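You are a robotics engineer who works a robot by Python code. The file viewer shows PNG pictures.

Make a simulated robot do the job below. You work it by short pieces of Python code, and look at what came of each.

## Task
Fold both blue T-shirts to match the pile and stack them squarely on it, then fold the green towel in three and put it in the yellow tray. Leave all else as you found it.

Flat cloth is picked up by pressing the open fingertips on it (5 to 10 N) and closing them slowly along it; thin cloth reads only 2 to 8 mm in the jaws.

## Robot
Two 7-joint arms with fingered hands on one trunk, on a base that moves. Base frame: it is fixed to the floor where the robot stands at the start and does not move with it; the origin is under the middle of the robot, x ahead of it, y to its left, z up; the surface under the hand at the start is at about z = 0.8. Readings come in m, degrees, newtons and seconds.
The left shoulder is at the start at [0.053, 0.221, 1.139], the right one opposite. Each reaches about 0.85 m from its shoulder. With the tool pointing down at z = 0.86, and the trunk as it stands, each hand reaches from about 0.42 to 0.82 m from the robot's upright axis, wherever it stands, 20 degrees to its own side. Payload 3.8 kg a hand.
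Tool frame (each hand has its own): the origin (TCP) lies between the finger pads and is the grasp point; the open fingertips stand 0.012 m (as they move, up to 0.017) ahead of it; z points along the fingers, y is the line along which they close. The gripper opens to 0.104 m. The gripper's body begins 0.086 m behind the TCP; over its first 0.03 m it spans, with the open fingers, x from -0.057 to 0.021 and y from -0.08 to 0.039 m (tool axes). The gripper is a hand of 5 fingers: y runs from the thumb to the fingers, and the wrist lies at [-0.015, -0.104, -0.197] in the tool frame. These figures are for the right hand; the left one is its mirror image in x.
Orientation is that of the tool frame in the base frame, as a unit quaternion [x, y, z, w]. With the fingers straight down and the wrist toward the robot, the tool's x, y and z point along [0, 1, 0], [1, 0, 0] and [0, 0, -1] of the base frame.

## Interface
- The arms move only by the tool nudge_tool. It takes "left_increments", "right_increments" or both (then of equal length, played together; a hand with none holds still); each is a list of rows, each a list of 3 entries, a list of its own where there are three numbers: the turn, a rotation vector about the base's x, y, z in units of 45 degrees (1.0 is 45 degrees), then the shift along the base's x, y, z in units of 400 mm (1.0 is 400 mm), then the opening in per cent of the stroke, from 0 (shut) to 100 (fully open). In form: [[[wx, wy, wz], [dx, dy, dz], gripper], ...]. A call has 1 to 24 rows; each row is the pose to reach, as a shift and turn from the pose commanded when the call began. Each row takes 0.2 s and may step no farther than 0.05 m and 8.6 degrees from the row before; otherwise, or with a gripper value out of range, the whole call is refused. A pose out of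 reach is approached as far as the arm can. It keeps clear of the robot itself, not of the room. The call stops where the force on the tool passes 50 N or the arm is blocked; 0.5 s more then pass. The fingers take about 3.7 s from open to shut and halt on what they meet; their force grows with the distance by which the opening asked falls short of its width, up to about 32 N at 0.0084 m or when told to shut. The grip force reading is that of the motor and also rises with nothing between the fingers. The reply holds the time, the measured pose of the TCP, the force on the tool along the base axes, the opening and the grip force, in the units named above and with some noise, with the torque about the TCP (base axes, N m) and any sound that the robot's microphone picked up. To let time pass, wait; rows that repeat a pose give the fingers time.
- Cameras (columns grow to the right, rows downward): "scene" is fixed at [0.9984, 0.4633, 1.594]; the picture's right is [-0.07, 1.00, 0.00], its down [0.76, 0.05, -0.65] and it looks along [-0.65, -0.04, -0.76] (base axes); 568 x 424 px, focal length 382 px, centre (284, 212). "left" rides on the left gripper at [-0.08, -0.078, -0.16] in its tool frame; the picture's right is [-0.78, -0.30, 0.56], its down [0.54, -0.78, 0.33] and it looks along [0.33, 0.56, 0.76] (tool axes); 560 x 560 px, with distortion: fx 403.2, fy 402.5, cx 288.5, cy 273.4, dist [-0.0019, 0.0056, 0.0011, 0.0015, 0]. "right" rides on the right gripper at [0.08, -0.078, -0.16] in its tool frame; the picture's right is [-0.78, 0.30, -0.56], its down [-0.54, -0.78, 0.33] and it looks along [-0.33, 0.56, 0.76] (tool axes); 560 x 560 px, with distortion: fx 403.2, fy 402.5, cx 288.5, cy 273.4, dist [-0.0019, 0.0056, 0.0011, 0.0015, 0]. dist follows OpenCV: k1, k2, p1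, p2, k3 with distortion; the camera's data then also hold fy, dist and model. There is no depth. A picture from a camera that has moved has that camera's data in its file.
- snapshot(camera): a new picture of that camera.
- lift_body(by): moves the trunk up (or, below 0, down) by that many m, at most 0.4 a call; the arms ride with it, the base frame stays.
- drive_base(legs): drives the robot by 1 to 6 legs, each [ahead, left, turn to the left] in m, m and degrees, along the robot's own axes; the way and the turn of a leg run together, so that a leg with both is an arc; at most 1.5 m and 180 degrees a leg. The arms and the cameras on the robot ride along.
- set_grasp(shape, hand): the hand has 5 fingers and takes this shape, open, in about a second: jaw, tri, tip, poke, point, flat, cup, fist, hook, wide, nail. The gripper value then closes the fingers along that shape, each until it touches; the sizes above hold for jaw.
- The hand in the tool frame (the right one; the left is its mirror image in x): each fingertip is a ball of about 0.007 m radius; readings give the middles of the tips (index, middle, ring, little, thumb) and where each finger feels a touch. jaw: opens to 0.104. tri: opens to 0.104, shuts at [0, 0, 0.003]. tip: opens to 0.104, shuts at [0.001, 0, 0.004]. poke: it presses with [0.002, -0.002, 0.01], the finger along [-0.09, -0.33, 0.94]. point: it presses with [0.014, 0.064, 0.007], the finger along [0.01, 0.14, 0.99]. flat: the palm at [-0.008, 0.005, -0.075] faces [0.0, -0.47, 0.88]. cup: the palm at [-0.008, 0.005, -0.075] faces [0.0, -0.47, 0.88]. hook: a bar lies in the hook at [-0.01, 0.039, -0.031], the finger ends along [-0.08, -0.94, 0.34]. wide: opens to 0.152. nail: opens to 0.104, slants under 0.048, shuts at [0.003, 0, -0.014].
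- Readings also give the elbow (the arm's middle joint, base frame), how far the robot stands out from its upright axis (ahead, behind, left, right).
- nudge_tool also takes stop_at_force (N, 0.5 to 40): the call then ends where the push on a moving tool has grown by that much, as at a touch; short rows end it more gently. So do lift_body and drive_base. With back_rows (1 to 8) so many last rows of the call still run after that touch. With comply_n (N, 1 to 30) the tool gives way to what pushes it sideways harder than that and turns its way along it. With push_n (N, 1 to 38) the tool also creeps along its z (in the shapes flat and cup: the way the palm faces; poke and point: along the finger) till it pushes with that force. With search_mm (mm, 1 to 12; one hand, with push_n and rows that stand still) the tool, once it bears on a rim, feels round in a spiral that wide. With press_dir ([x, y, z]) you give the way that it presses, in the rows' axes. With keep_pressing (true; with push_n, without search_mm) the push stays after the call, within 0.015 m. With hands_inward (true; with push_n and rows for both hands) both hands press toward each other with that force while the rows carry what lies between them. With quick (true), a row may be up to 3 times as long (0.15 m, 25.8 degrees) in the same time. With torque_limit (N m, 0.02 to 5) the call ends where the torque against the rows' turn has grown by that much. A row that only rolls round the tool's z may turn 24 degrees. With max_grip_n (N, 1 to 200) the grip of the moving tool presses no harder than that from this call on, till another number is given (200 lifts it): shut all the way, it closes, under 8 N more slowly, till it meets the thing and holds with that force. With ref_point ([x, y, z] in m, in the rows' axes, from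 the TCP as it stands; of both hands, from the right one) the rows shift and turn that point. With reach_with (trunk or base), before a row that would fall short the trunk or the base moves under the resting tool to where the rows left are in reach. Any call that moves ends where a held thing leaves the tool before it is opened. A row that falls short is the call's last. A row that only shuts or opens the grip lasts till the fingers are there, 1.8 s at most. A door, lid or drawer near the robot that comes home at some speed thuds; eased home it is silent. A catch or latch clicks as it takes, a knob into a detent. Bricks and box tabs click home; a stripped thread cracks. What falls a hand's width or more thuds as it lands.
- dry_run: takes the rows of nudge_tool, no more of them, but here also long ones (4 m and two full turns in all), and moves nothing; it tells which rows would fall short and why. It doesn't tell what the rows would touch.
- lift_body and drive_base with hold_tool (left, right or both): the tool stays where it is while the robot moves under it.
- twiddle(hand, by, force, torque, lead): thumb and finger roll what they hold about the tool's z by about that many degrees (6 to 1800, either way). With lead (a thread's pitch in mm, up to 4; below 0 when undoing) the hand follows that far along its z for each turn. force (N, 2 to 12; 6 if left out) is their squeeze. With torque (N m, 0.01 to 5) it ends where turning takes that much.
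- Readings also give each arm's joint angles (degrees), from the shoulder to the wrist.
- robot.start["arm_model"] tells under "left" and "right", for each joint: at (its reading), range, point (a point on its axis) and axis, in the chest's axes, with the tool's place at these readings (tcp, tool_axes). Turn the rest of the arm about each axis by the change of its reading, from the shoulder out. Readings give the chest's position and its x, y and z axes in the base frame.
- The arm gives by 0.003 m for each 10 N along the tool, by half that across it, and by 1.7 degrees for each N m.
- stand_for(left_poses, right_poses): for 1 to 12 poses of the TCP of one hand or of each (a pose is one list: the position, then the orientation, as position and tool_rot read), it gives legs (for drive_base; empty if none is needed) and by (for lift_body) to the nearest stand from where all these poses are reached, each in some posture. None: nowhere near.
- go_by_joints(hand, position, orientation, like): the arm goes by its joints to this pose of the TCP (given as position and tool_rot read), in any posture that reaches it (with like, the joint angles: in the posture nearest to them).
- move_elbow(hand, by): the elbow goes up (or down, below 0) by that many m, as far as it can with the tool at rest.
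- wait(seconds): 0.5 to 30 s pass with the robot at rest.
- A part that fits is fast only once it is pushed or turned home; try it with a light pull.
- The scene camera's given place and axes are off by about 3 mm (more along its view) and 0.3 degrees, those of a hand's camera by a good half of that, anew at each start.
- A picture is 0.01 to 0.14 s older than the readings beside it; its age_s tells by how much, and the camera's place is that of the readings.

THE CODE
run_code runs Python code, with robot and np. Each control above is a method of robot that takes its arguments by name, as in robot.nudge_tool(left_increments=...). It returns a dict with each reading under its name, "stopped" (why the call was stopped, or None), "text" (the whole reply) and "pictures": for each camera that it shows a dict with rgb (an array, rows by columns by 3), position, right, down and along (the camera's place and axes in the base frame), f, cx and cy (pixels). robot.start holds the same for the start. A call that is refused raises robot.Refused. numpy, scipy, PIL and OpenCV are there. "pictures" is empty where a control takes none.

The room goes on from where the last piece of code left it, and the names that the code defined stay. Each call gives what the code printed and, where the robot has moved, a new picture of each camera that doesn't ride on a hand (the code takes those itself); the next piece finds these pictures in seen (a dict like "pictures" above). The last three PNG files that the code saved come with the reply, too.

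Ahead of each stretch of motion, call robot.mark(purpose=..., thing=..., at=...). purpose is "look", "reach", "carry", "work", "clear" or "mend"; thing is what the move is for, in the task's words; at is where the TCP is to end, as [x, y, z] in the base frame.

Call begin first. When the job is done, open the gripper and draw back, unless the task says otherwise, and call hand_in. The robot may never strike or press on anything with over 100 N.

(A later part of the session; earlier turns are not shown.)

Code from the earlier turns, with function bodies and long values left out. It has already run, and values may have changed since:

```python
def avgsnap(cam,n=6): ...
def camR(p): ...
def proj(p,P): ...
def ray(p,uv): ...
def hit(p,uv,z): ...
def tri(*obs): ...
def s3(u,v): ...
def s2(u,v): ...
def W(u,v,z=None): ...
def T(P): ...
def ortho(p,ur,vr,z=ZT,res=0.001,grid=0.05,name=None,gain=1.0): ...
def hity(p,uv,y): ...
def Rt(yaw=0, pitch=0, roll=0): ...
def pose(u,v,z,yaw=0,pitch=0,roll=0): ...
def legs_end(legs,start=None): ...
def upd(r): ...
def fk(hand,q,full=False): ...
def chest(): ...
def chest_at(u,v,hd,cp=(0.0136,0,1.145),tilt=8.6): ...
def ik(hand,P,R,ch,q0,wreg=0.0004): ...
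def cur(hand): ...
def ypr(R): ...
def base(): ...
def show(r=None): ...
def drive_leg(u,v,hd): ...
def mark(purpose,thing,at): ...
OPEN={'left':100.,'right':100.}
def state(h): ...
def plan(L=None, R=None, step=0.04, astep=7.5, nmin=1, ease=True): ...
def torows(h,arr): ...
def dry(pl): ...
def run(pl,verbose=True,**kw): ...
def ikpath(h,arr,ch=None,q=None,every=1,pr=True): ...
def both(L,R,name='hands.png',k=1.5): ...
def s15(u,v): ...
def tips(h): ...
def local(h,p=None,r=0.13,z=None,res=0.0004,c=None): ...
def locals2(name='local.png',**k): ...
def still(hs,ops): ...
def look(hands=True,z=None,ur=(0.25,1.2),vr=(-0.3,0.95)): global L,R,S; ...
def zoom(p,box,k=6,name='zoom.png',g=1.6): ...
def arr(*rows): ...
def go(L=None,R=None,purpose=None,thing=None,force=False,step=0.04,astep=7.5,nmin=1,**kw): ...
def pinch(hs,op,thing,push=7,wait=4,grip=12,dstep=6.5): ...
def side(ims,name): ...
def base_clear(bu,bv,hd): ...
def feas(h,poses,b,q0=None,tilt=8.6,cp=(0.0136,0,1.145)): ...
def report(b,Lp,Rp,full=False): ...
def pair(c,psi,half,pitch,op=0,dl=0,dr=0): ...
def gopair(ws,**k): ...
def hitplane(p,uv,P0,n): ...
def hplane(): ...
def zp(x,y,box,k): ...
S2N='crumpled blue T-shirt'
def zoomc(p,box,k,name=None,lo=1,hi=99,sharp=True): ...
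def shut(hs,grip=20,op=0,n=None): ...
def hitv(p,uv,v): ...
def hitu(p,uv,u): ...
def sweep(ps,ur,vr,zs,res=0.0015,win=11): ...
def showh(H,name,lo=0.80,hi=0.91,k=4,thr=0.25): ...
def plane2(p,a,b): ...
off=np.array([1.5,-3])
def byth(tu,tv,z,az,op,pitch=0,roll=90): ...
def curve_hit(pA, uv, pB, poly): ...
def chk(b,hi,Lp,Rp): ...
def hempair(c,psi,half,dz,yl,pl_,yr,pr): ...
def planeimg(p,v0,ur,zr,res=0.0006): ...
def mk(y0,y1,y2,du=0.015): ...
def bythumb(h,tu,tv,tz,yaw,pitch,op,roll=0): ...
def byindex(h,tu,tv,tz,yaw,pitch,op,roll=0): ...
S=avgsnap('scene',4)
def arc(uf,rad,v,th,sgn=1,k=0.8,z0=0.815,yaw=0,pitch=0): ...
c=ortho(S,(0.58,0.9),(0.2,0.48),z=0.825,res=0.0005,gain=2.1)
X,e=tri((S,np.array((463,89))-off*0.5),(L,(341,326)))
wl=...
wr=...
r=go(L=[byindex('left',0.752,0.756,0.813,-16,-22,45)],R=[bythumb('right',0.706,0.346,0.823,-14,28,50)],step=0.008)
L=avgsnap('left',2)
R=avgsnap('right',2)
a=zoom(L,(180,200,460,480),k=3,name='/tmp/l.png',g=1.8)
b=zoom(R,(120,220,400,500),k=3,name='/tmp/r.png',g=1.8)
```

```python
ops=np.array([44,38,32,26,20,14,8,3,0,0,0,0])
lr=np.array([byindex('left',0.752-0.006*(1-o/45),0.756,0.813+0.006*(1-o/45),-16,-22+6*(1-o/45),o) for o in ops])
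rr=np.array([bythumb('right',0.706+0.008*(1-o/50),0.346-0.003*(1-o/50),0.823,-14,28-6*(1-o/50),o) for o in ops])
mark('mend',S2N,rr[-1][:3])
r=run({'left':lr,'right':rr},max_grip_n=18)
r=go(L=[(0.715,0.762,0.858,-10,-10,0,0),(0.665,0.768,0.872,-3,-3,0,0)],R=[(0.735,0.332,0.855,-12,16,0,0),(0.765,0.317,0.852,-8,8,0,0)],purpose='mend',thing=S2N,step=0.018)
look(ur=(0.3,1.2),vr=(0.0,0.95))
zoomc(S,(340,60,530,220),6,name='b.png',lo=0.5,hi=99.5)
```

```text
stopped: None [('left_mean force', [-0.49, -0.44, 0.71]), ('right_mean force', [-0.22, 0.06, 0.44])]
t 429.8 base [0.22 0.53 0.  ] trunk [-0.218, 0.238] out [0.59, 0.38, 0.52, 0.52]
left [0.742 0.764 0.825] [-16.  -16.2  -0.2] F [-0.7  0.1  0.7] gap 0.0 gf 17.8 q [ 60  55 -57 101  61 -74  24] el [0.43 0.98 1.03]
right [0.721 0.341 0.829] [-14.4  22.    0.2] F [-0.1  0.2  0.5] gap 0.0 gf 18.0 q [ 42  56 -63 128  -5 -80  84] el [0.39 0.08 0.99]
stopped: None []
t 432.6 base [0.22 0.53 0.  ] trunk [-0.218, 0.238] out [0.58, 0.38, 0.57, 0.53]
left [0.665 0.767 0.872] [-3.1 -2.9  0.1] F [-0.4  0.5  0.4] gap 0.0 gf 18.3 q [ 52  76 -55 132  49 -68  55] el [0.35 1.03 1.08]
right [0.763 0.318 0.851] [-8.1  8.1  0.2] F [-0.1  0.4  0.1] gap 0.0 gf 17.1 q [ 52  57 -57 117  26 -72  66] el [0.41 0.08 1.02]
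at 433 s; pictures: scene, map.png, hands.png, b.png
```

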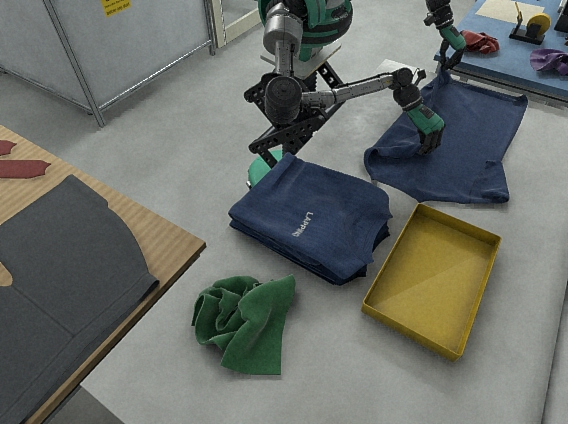

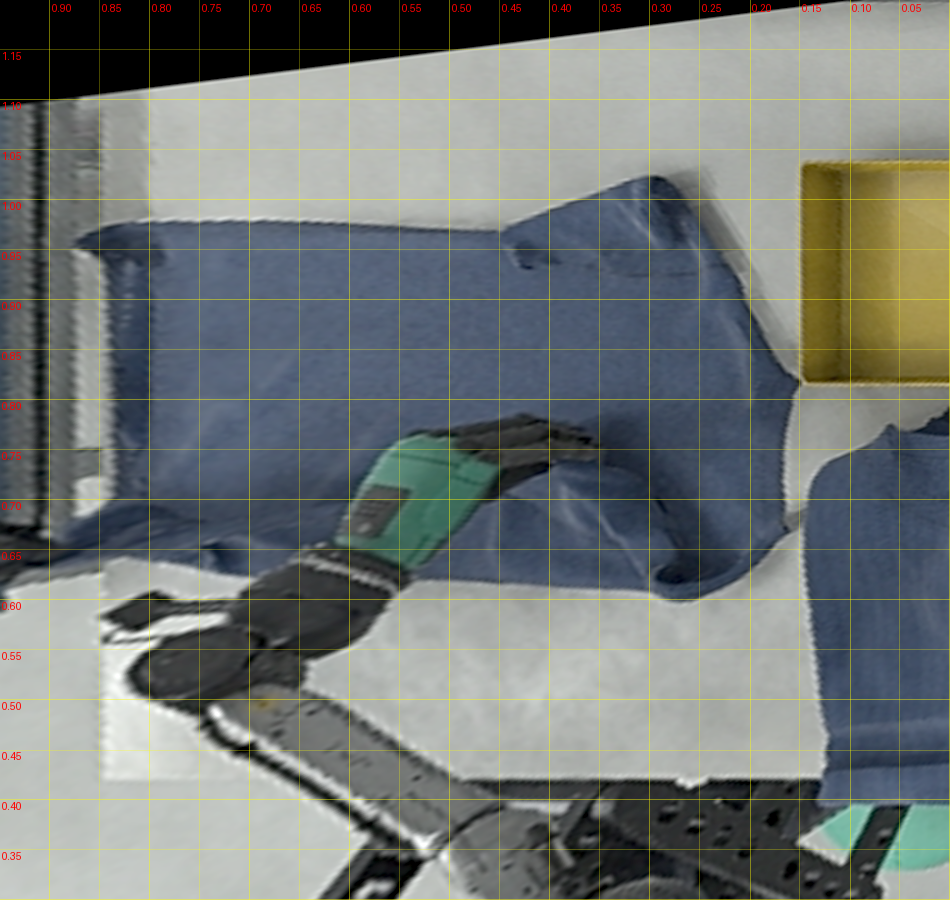

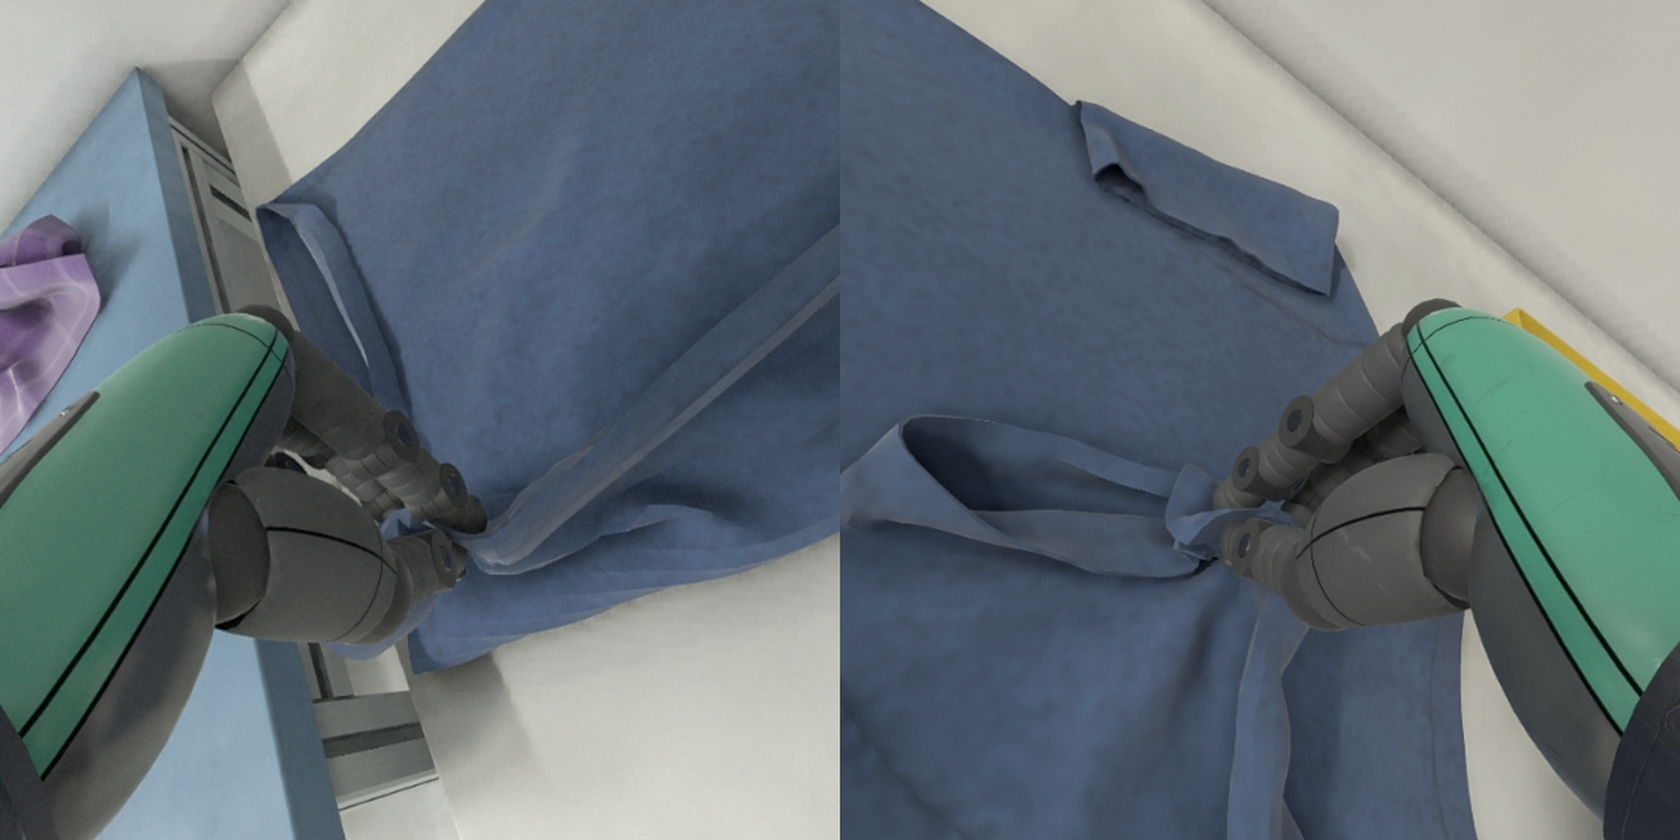

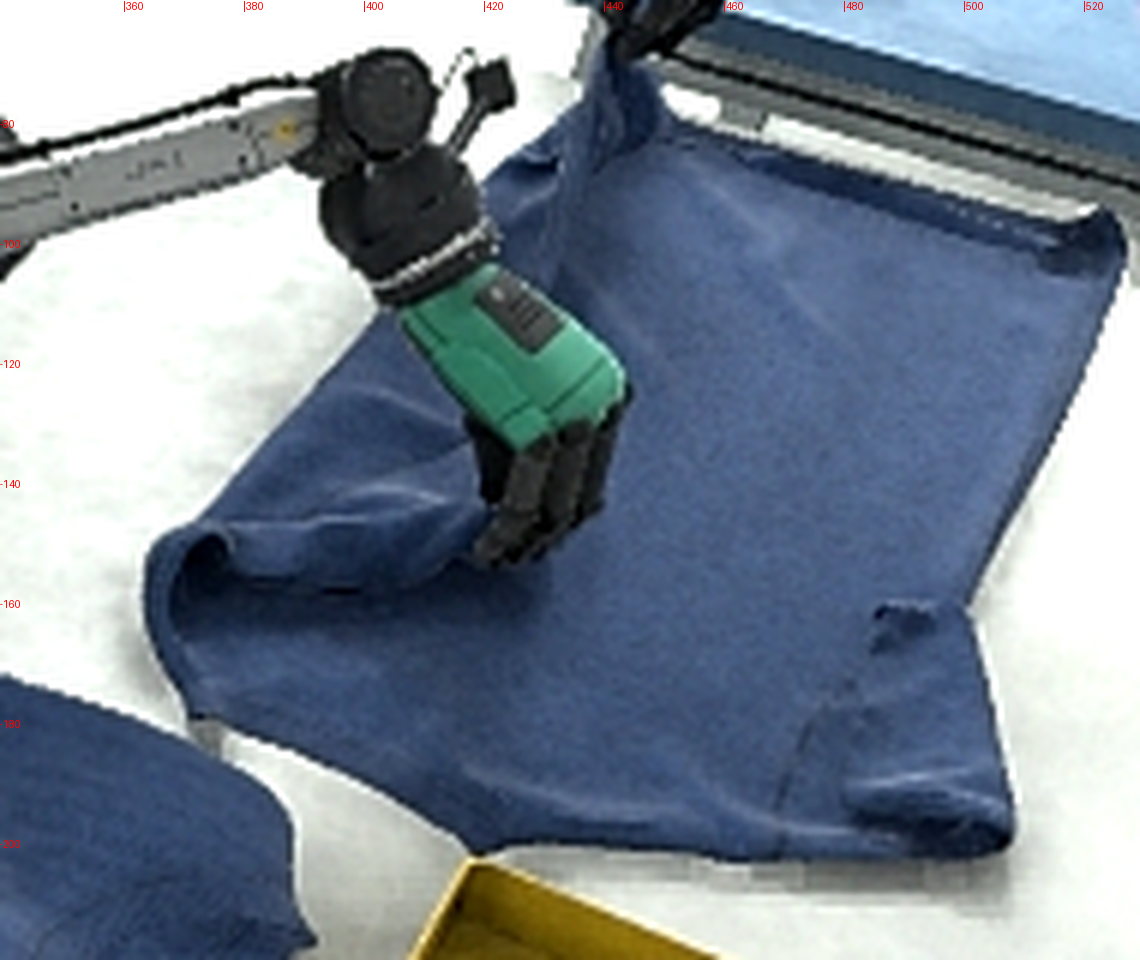

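```python
wl=[(0.615,0.772,0.895,0,0,0,0),(0.56,0.778,0.878,0,4,0,0),(0.538,0.779,0.858,0,6,0,0)]
wr=[(0.69,0.316,0.925,-4,6,0,0),(0.60,0.316,0.948,0,6,0,0),(0.548,0.316,0.937,0,8,0,0)]
r=go(L=wl,R=wr,purpose='mend',thing=S2N,step=0.022)
S=avgsnap('scene',3);zoomc(S,(320,50,530,220),5,name='a.png',lo=0.5,hi=99.5)
wl=[(0.59,0.779,0.882,0,0,0,0),(0.64,0.779,0.868,0,-7,0,0),(0.668,0.779,0.842,0,-12,0,0),(0.674,0.779,0.830,0,-14,0,0)]
wr=[(0.60,0.315,0.94,0,0,0,0),(0.68,0.314,0.91,0,-7,0,0),(0.727,0.313,0.862,0,-12,0,0),(0.738,0.312,0.836,0,-14,0,0)]
r=go(L=wl,R=wr,purpose='work',thing=S2N,step=0.022)
look(ur=(0.3,1.2),vr=(0.0,0.95))
```

```text
DRY: [('left hand would fall short', 'row 6, 7, 8, 9, 10, 11, 12, 13 (row 6: joint 4 at its end (1 is at the shoulder); short by 0.012 m and 1.0 degrees; the last pose is in reach with the trunk moved by 0.1 m; with reach_with the robot looks for a place from which the rows are in reach)'), ('right hand would fall short', 'row 8, 9, 10, 11, 12, 13 (row 8: joint 4 at its end (1 is at the shoulder); short by 0.008 m and 0.0 degrees; the last pose is in reach with the trunk moved by 0.15 m; with reach_with the robot looks for a place from which the rows are in reach)')]
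Traceback (most recent call last):
  File "code144", line 3, in <module>
    r=go(L=wl,R=wr,purpose='mend',thing=S2N,step=0.022)
  File "code19", line 6, in go
    if not force: raise RuntimeError('short')
                  ^^^^^^^^^^^^^^^^^^^^^^^^^^^
RuntimeError: short
at 433 s; pictures: scene
```

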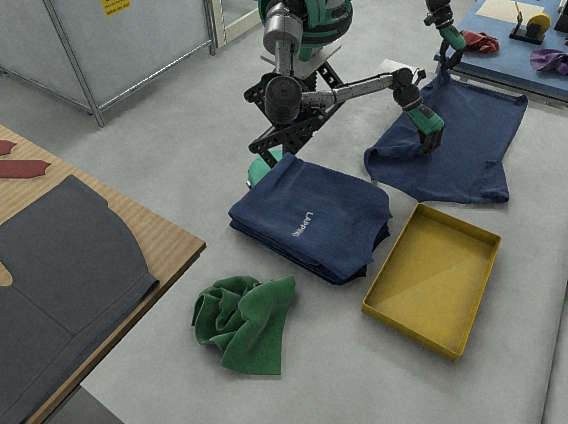

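```python
for p in (-18,-25,-32):
    wl=[(0.62,0.772,0.89,-3,p*0.6,0,0),(0.57,0.778,0.878,-3,p,0,0),(0.545,0.779,0.858,-3,p,0,0)]
    wr=[(0.69,0.316,0.922,-4,p*0.2,0,0),(0.61,0.316,0.945,0,p*0.8,0,0),(0.565,0.316,0.938,0,p,0,0)]
    pl=plan(L=wl,R=wr,step=0.022);d=dry(pl);print(p,d)
    if 'every row' in str(d): break
```

```text
-18 [('left hand would fall short', 'row 12 (row 12: joint 4 at its end (1 is at the shoulder); short by 0.008 m and 0.0 degrees; the last pose is in reach with the trunk moved by 0.05 m; with reach_with the robot looks for a place from which the rows are in reach)')]
-25 [('every row is in reach', '')]
at 433 s; pictures: scene
```

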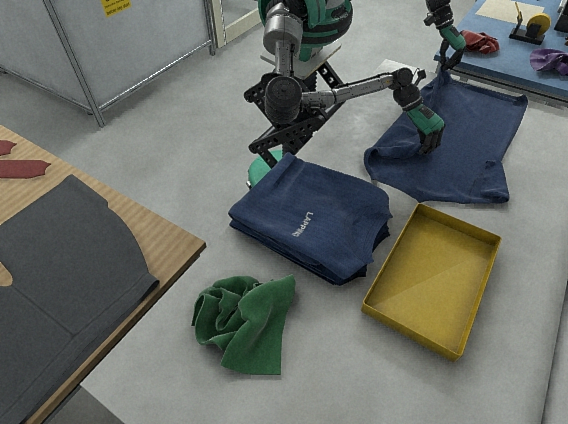

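```python
mark('mend',S2N,wl[-1][:3]);r=run(pl)
S=avgsnap('scene',3);zoomc(S,(320,50,530,220),5,name='a.png',lo=0.5,hi=99.5)
wl=[(0.59,0.779,0.882,0,-22,0,0),(0.64,0.779,0.868,0,-18,0,0),(0.668,0.779,0.842,0,-15,0,0),(0.674,0.779,0.830,0,-14,0,0)]
wr=[(0.615,0.315,0.938,0,-22,0,0),(0.685,0.314,0.908,0,-18,0,0),(0.727,0.313,0.862,0,-15,0,0),(0.738,0.312,0.836,0,-14,0,0)]
r=go(L=wl,R=wr,purpose='work',thing=S2N,step=0.022)
look(ur=(0.3,1.2),vr=(0.0,0.95))
```

```text
stopped: None []
t 436.0 base [0.22 0.53 0.  ] trunk [-0.218, 0.238] out [0.42, 0.38, 0.58, 0.57]
left [0.545 0.779 0.858] [ -2.8 -24.7   0.1] F [-0.3 -0.3  0.5] gap 0.0 gf 18.5 q [ 51  85 -54 140  69 -77  53] el [0.32 1.04 1.12]
right [0.565 0.316 0.938] [ -0.  -25.3   0. ] F [ 0.3  0.3 -0.1] gap 0.0 gf 18.4 q [ 59  72 -44 137  78 -97  58] el [0.37 0.04 1.09]
stopped: None []
t 439.5 base [0.22 0.53 0.  ] trunk [-0.218, 0.238] out [0.58, 0.38, 0.56, 0.52]
left [0.674 0.779 0.83 ] [ -0.3 -14.5   0. ] F [-0.8 -0.1  0.7] gap 0.0 gf 17.8 q [ 54  68 -57 120  55 -74  49] el [0.38 1.01 1.06]
right [0.738 0.312 0.836] [ -0.  -14.    0.1] F [-0.1  0.4  0. ] gap 0.0 gf 17.9 q [ 58  54 -55 106  52 -80  45] el [0.43 0.09 1.03]
at 439 s; pictures: scene, a.png, map.png, hands.png
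```

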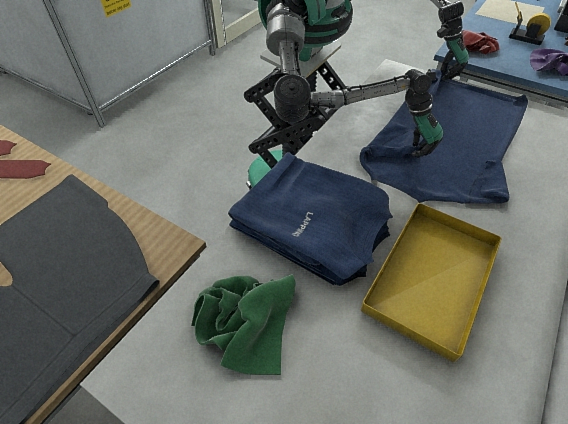

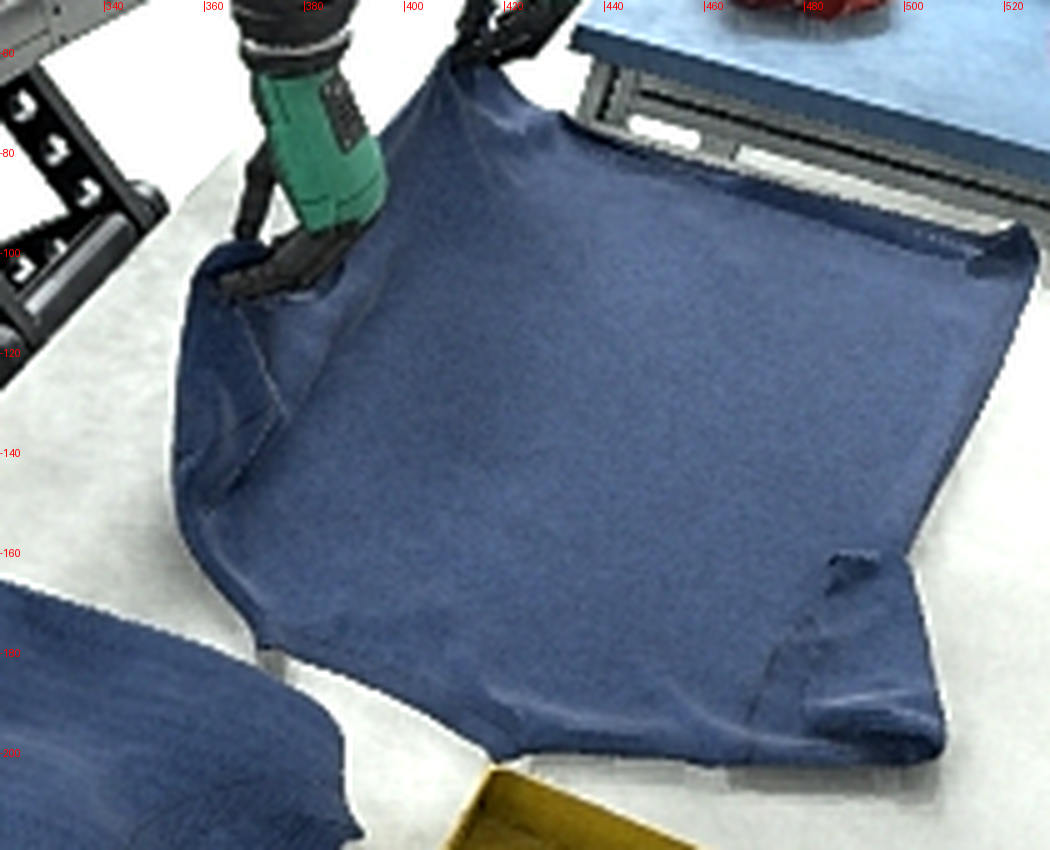

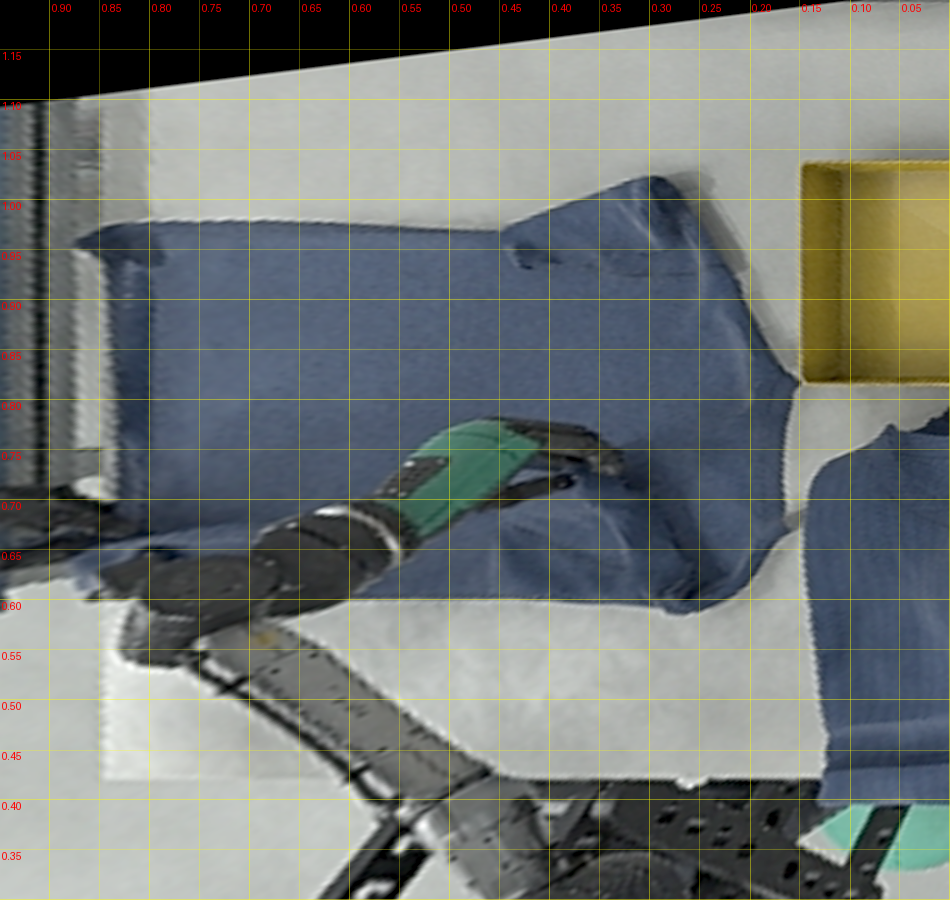

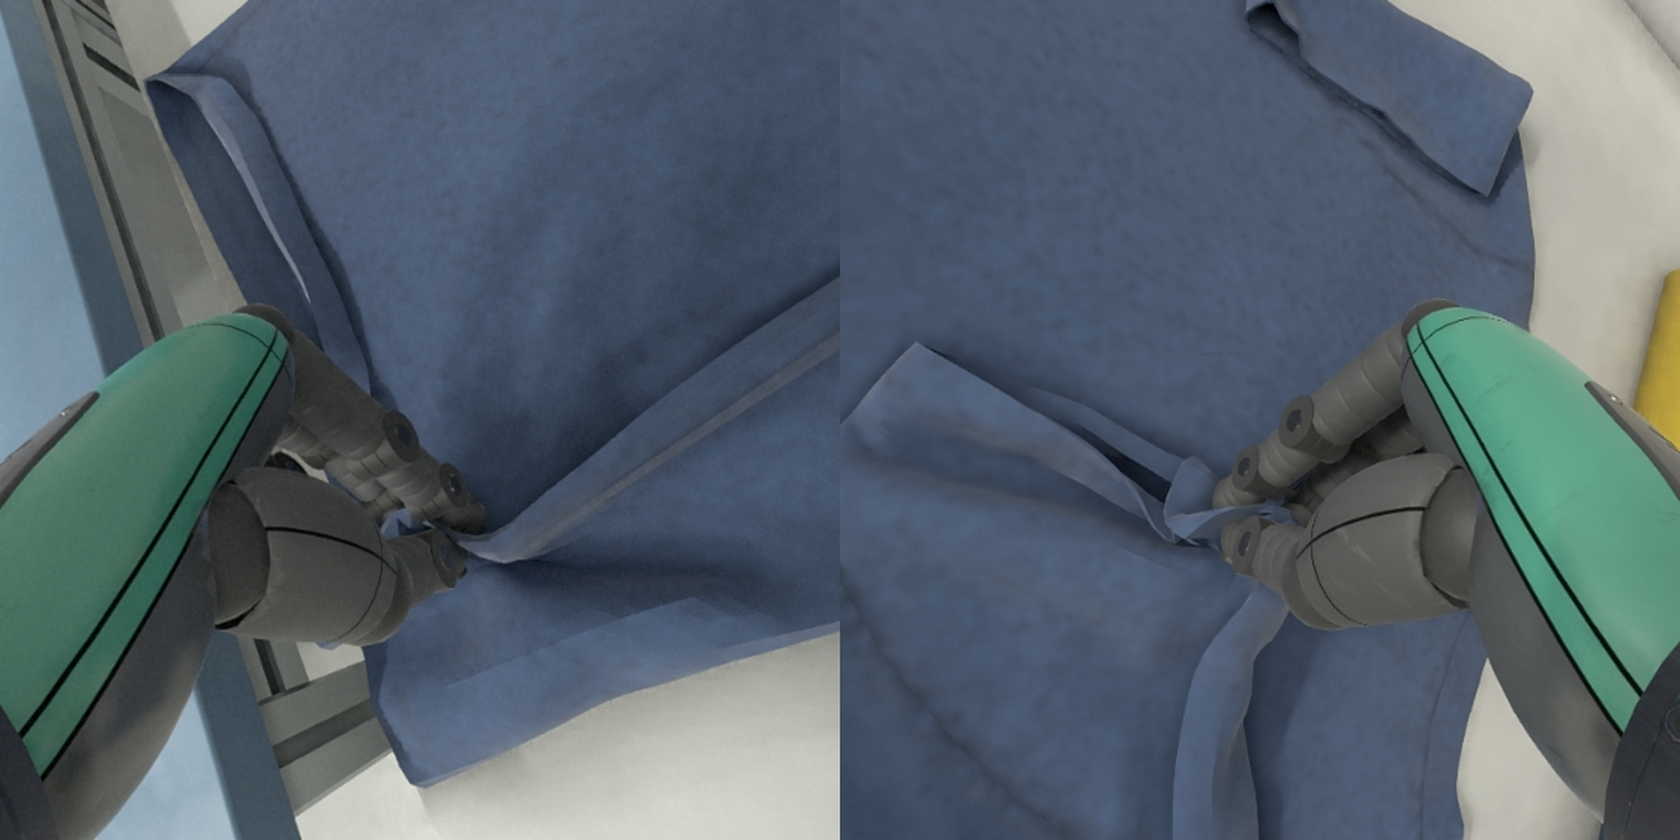

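```python
import inspect
for h in ('left','right'): print(h, state(h), tips(h))
print(base())
look()
```

```text
left [  0.67361376   0.77940984   0.8296      -0.3        -14.5
   0.           0.        ] [[0.67347508 0.77281223 0.82559596]
 [0.67833399 0.79038924 0.8212728 ]
 [0.67256849 0.80741571 0.82940349]
 [0.67862327 0.82137967 0.8405676 ]
 [0.66719863 0.78384366 0.82827061]]
right [  0.73840116   0.31235563   0.8359      -0.         -14.
   0.1          0.        ] [[0.74090891 0.32145951 0.83023514]
 [0.73783425 0.30005976 0.83241858]
 [0.73820788 0.28435565 0.83601595]
 [0.743648   0.26933807 0.84834711]
 [0.73165961 0.31306233 0.83490397]]
(np.float64(0.22016513589436817), np.float64(0.5302349978421025), 0.0)
at 439 s; pictures: map.png, hands.png
```

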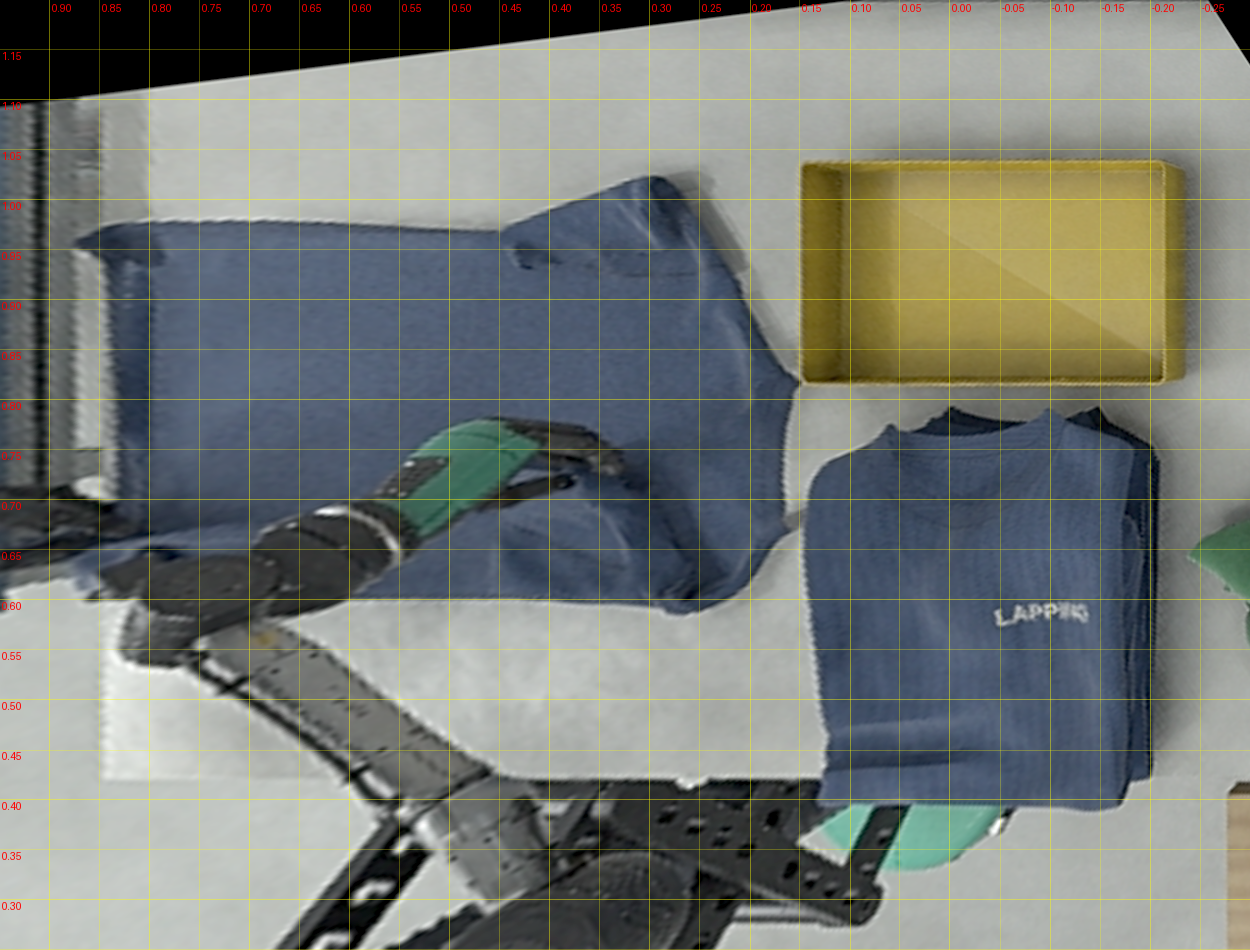

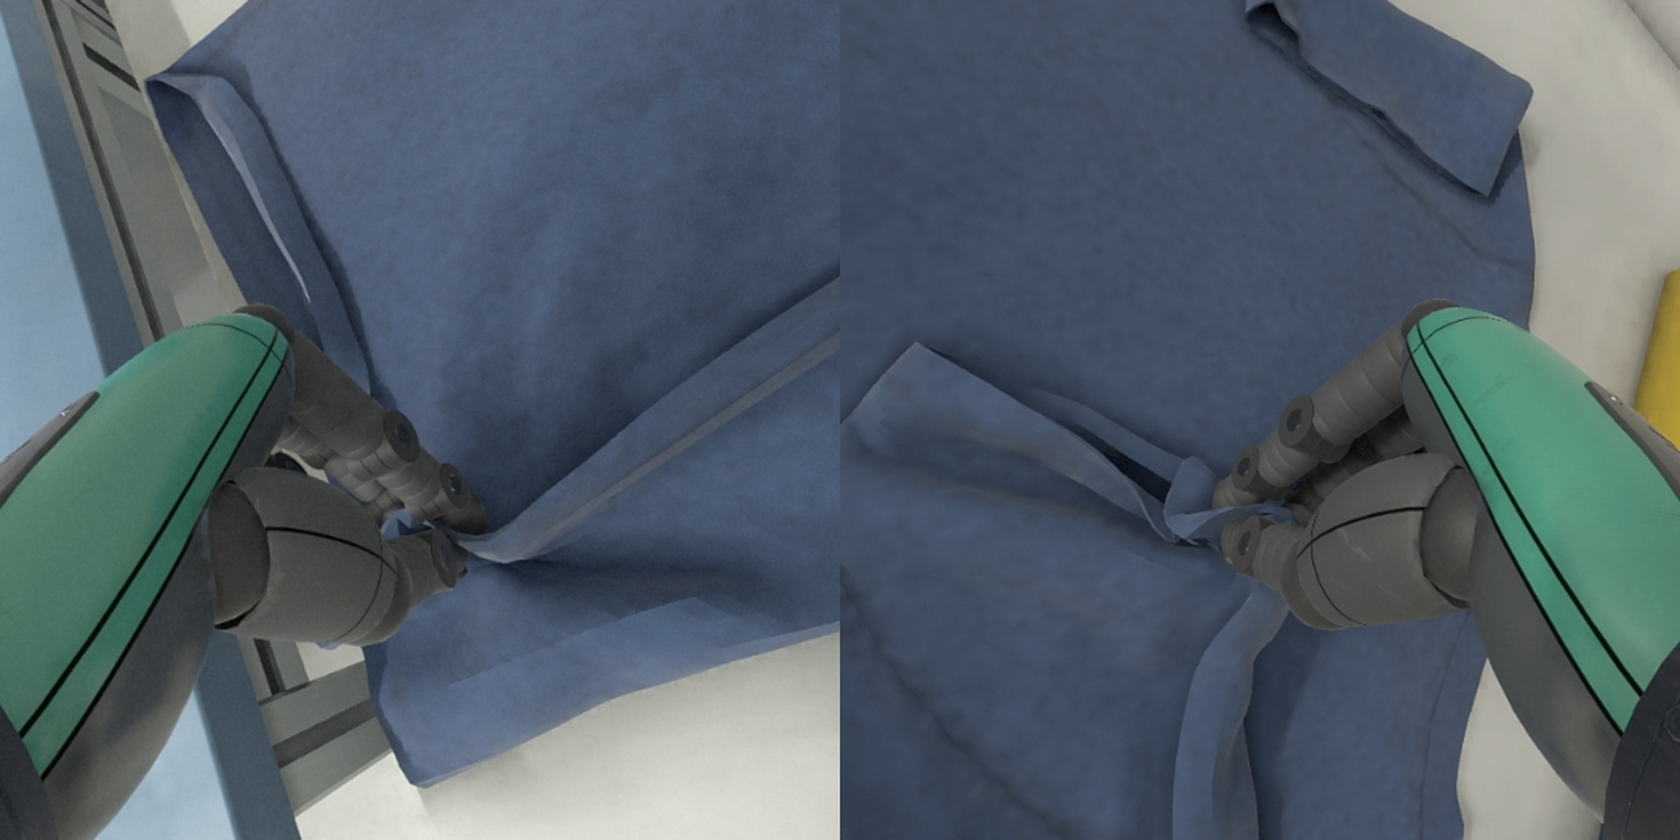

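```python
mark('clear',S2N,(0.69,0.775,0.90))
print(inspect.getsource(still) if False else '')
r=robot.nudge_tool(left_increments=[[[0,0,0],[0,0,0],o] for o in (26,26,26)],right_increments=[[[0,0,0],[0,0,0],o] for o in (26,26,26)])
upd(r); OPEN['left']=26; OPEN['right']=26
for h in ('left','right'): print(h, state(h)); print(tips(h).round(3))
look(ur=(0.45,1.1),vr=(0.1,0.95))
```

```text
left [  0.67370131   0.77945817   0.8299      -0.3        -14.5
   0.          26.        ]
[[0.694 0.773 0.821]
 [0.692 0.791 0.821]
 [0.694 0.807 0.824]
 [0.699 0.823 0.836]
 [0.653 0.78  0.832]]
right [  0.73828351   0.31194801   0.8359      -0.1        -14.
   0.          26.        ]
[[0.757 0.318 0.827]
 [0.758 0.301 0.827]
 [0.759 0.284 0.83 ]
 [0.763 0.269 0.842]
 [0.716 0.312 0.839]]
at 441 s; pictures: scene, map.png, hands.png
```

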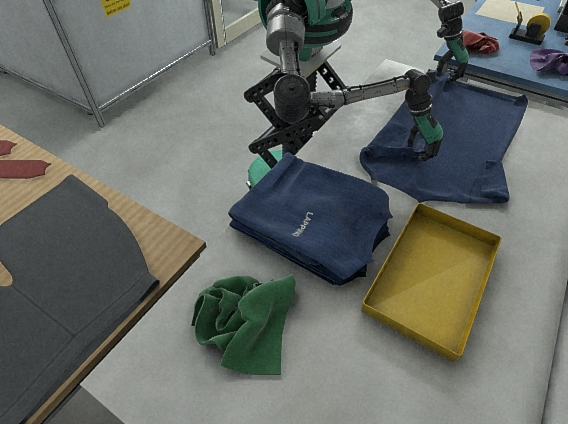

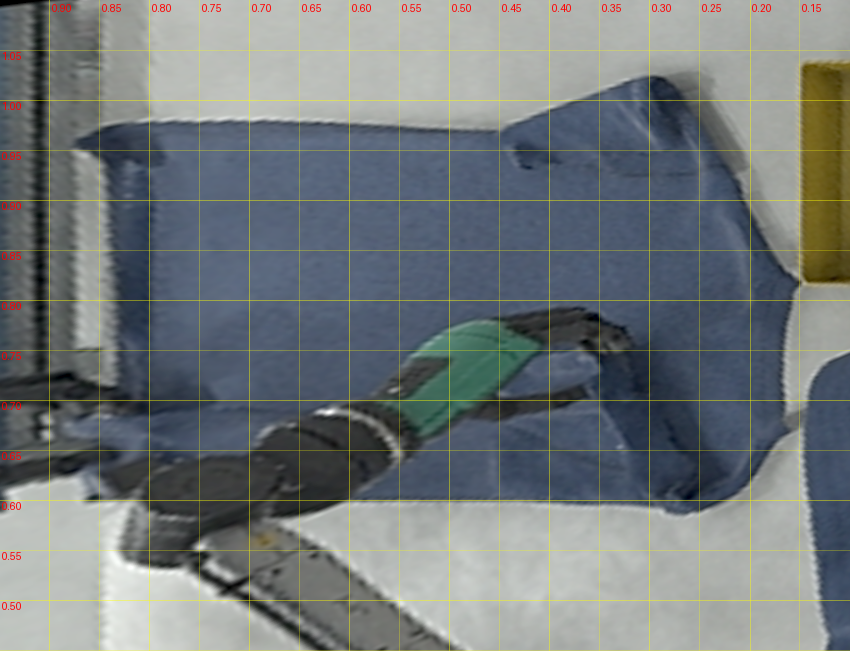

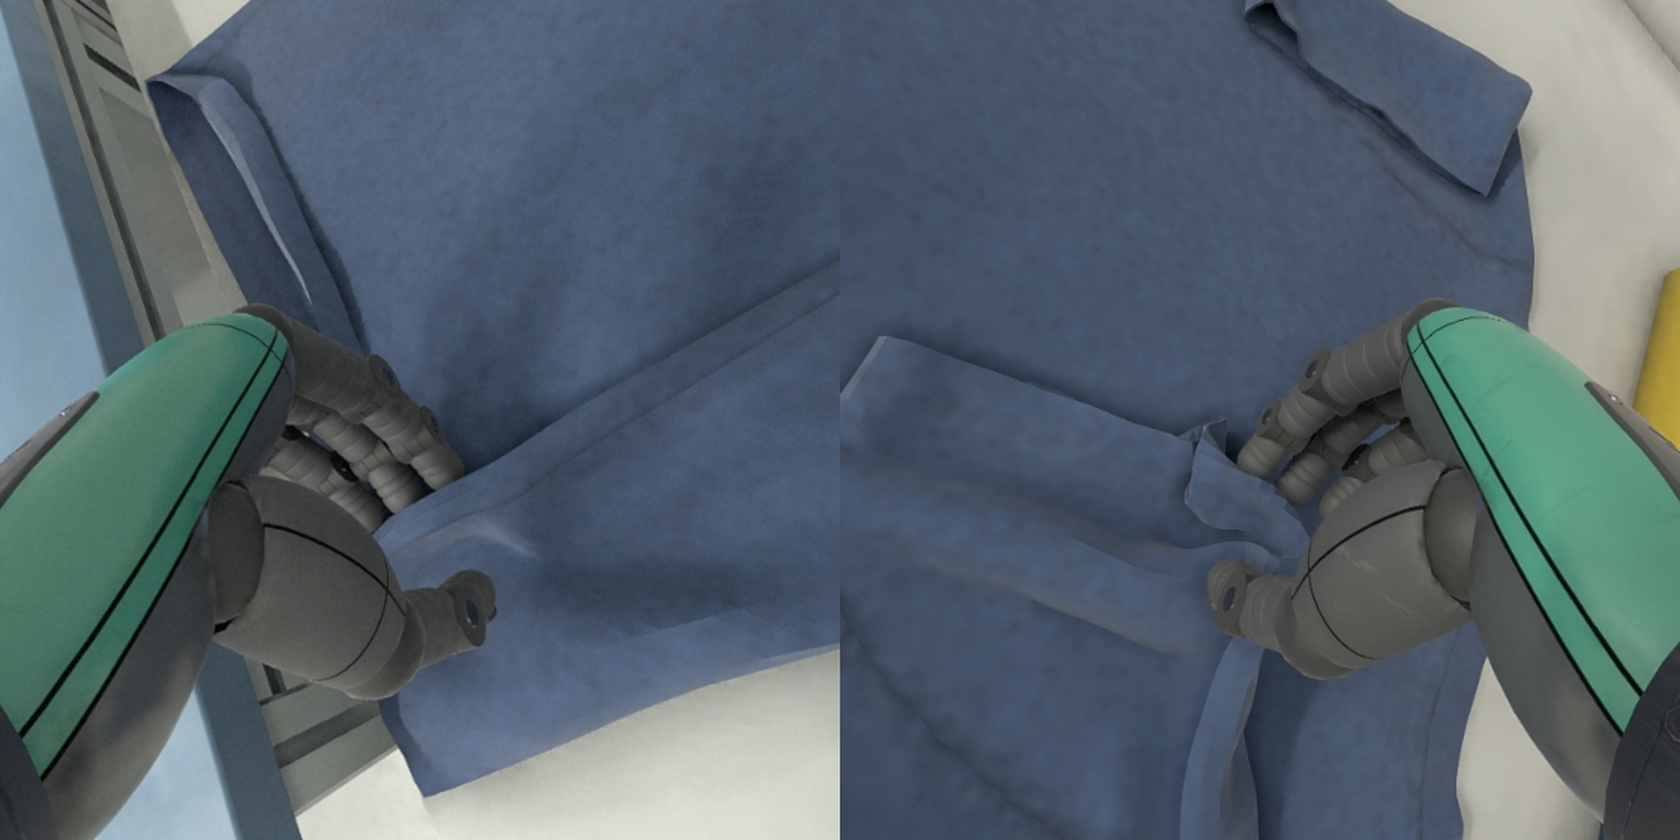

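```python
Lw=[(0.70,0.779,0.834,0,-13,0,28),(0.76,0.779,0.885,0,0,0,34),(0.885,0.775,0.915,0,18,0,42)]
Rw=[(0.765,0.312,0.84,0,-13,0,28),(0.81,0.315,0.89,0,2,0,34),(0.885,0.32,0.915,0,22,0,42)]
go(L=Lw,R=Rw,purpose='reach',thing=S2N)
look(ur=(0.45,1.1),vr=(0.1,0.95))
```

```text
stopped: None []
t 442.9 base [0.22 0.53 0.  ] trunk [-0.218, 0.238] out [0.72, 0.38, 0.51, 0.5]
left [0.886 0.775 0.915] [ 0.2 18.1 -0.1] F [-0.6  0.   0.6] gap 0.0433 gf 0.1 q [ 63  51 -55  97  32 -56  47] el [0.45 0.96 1.03]
right [0.885 0.32  0.916] [ 0.3 21.9 -0.4] F [-0.2  0.1  0. ] gap 0.0436 gf 0.0 q [ 60  48 -54  99  23 -57  51] el [0.45 0.11 1.02]
at 443 s; pictures: scene, map.png, hands.png
```

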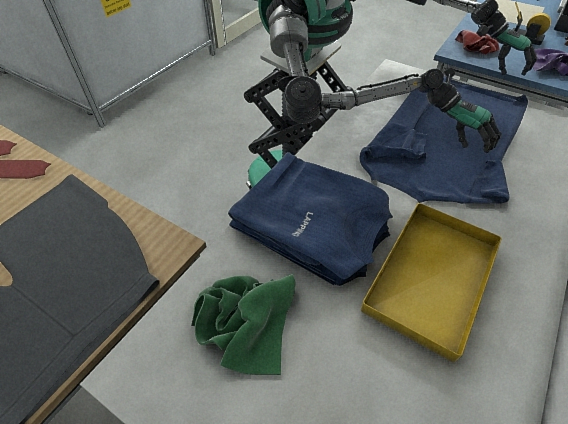

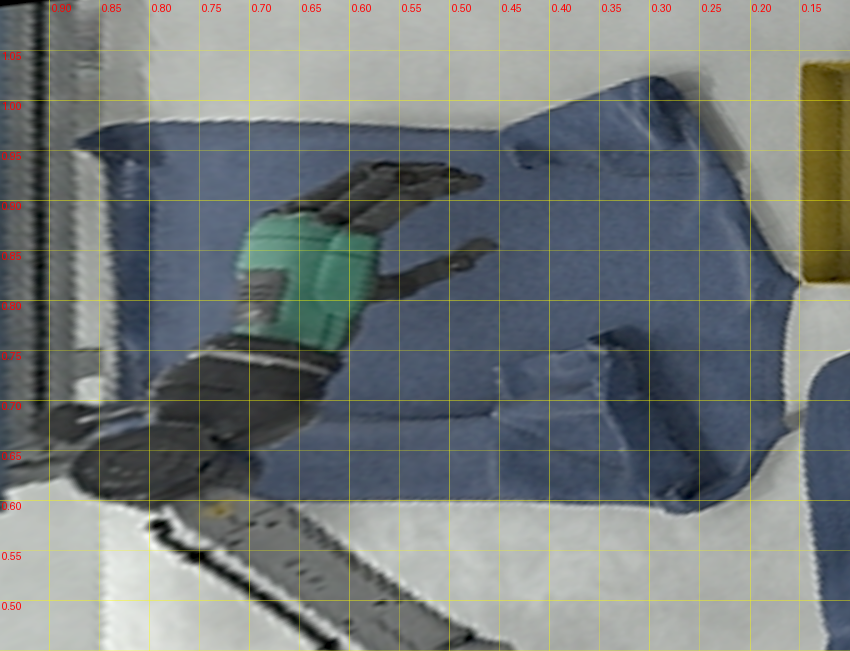

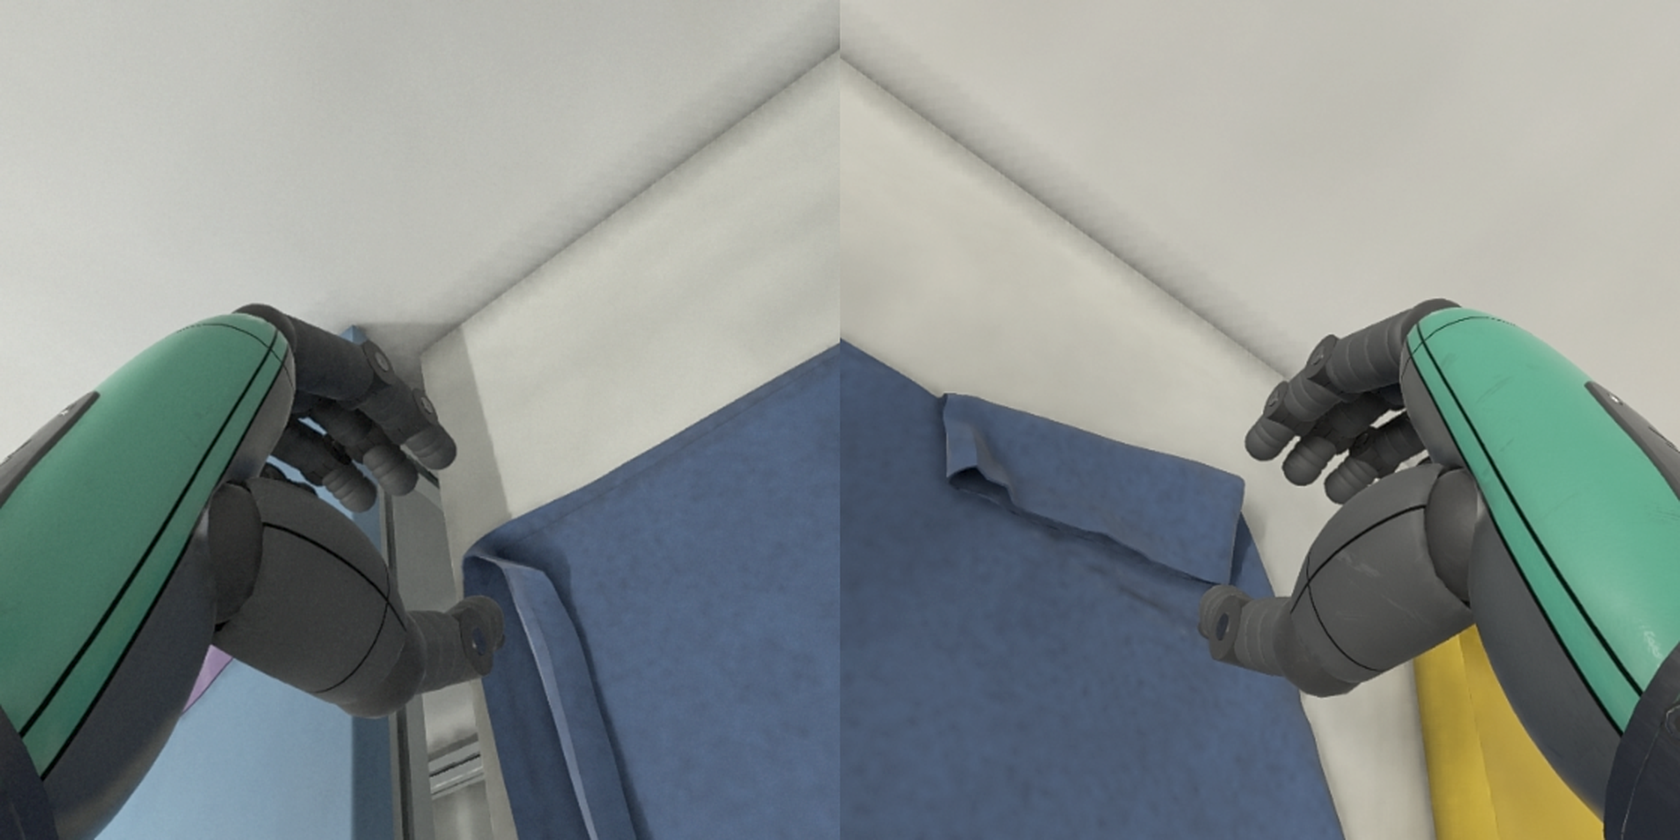

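```python
S=avgsnap('scene',6)
zoomc(S,(450,150,530,215),12,'z1.png')
zoomc(R,(40,230,300,430),4,'z2.png')
zoomc(L,(280,280,480,480),5,'z3.png')
```

```text
at 443 s; pictures: z1.png, z2.png, z3.png
```

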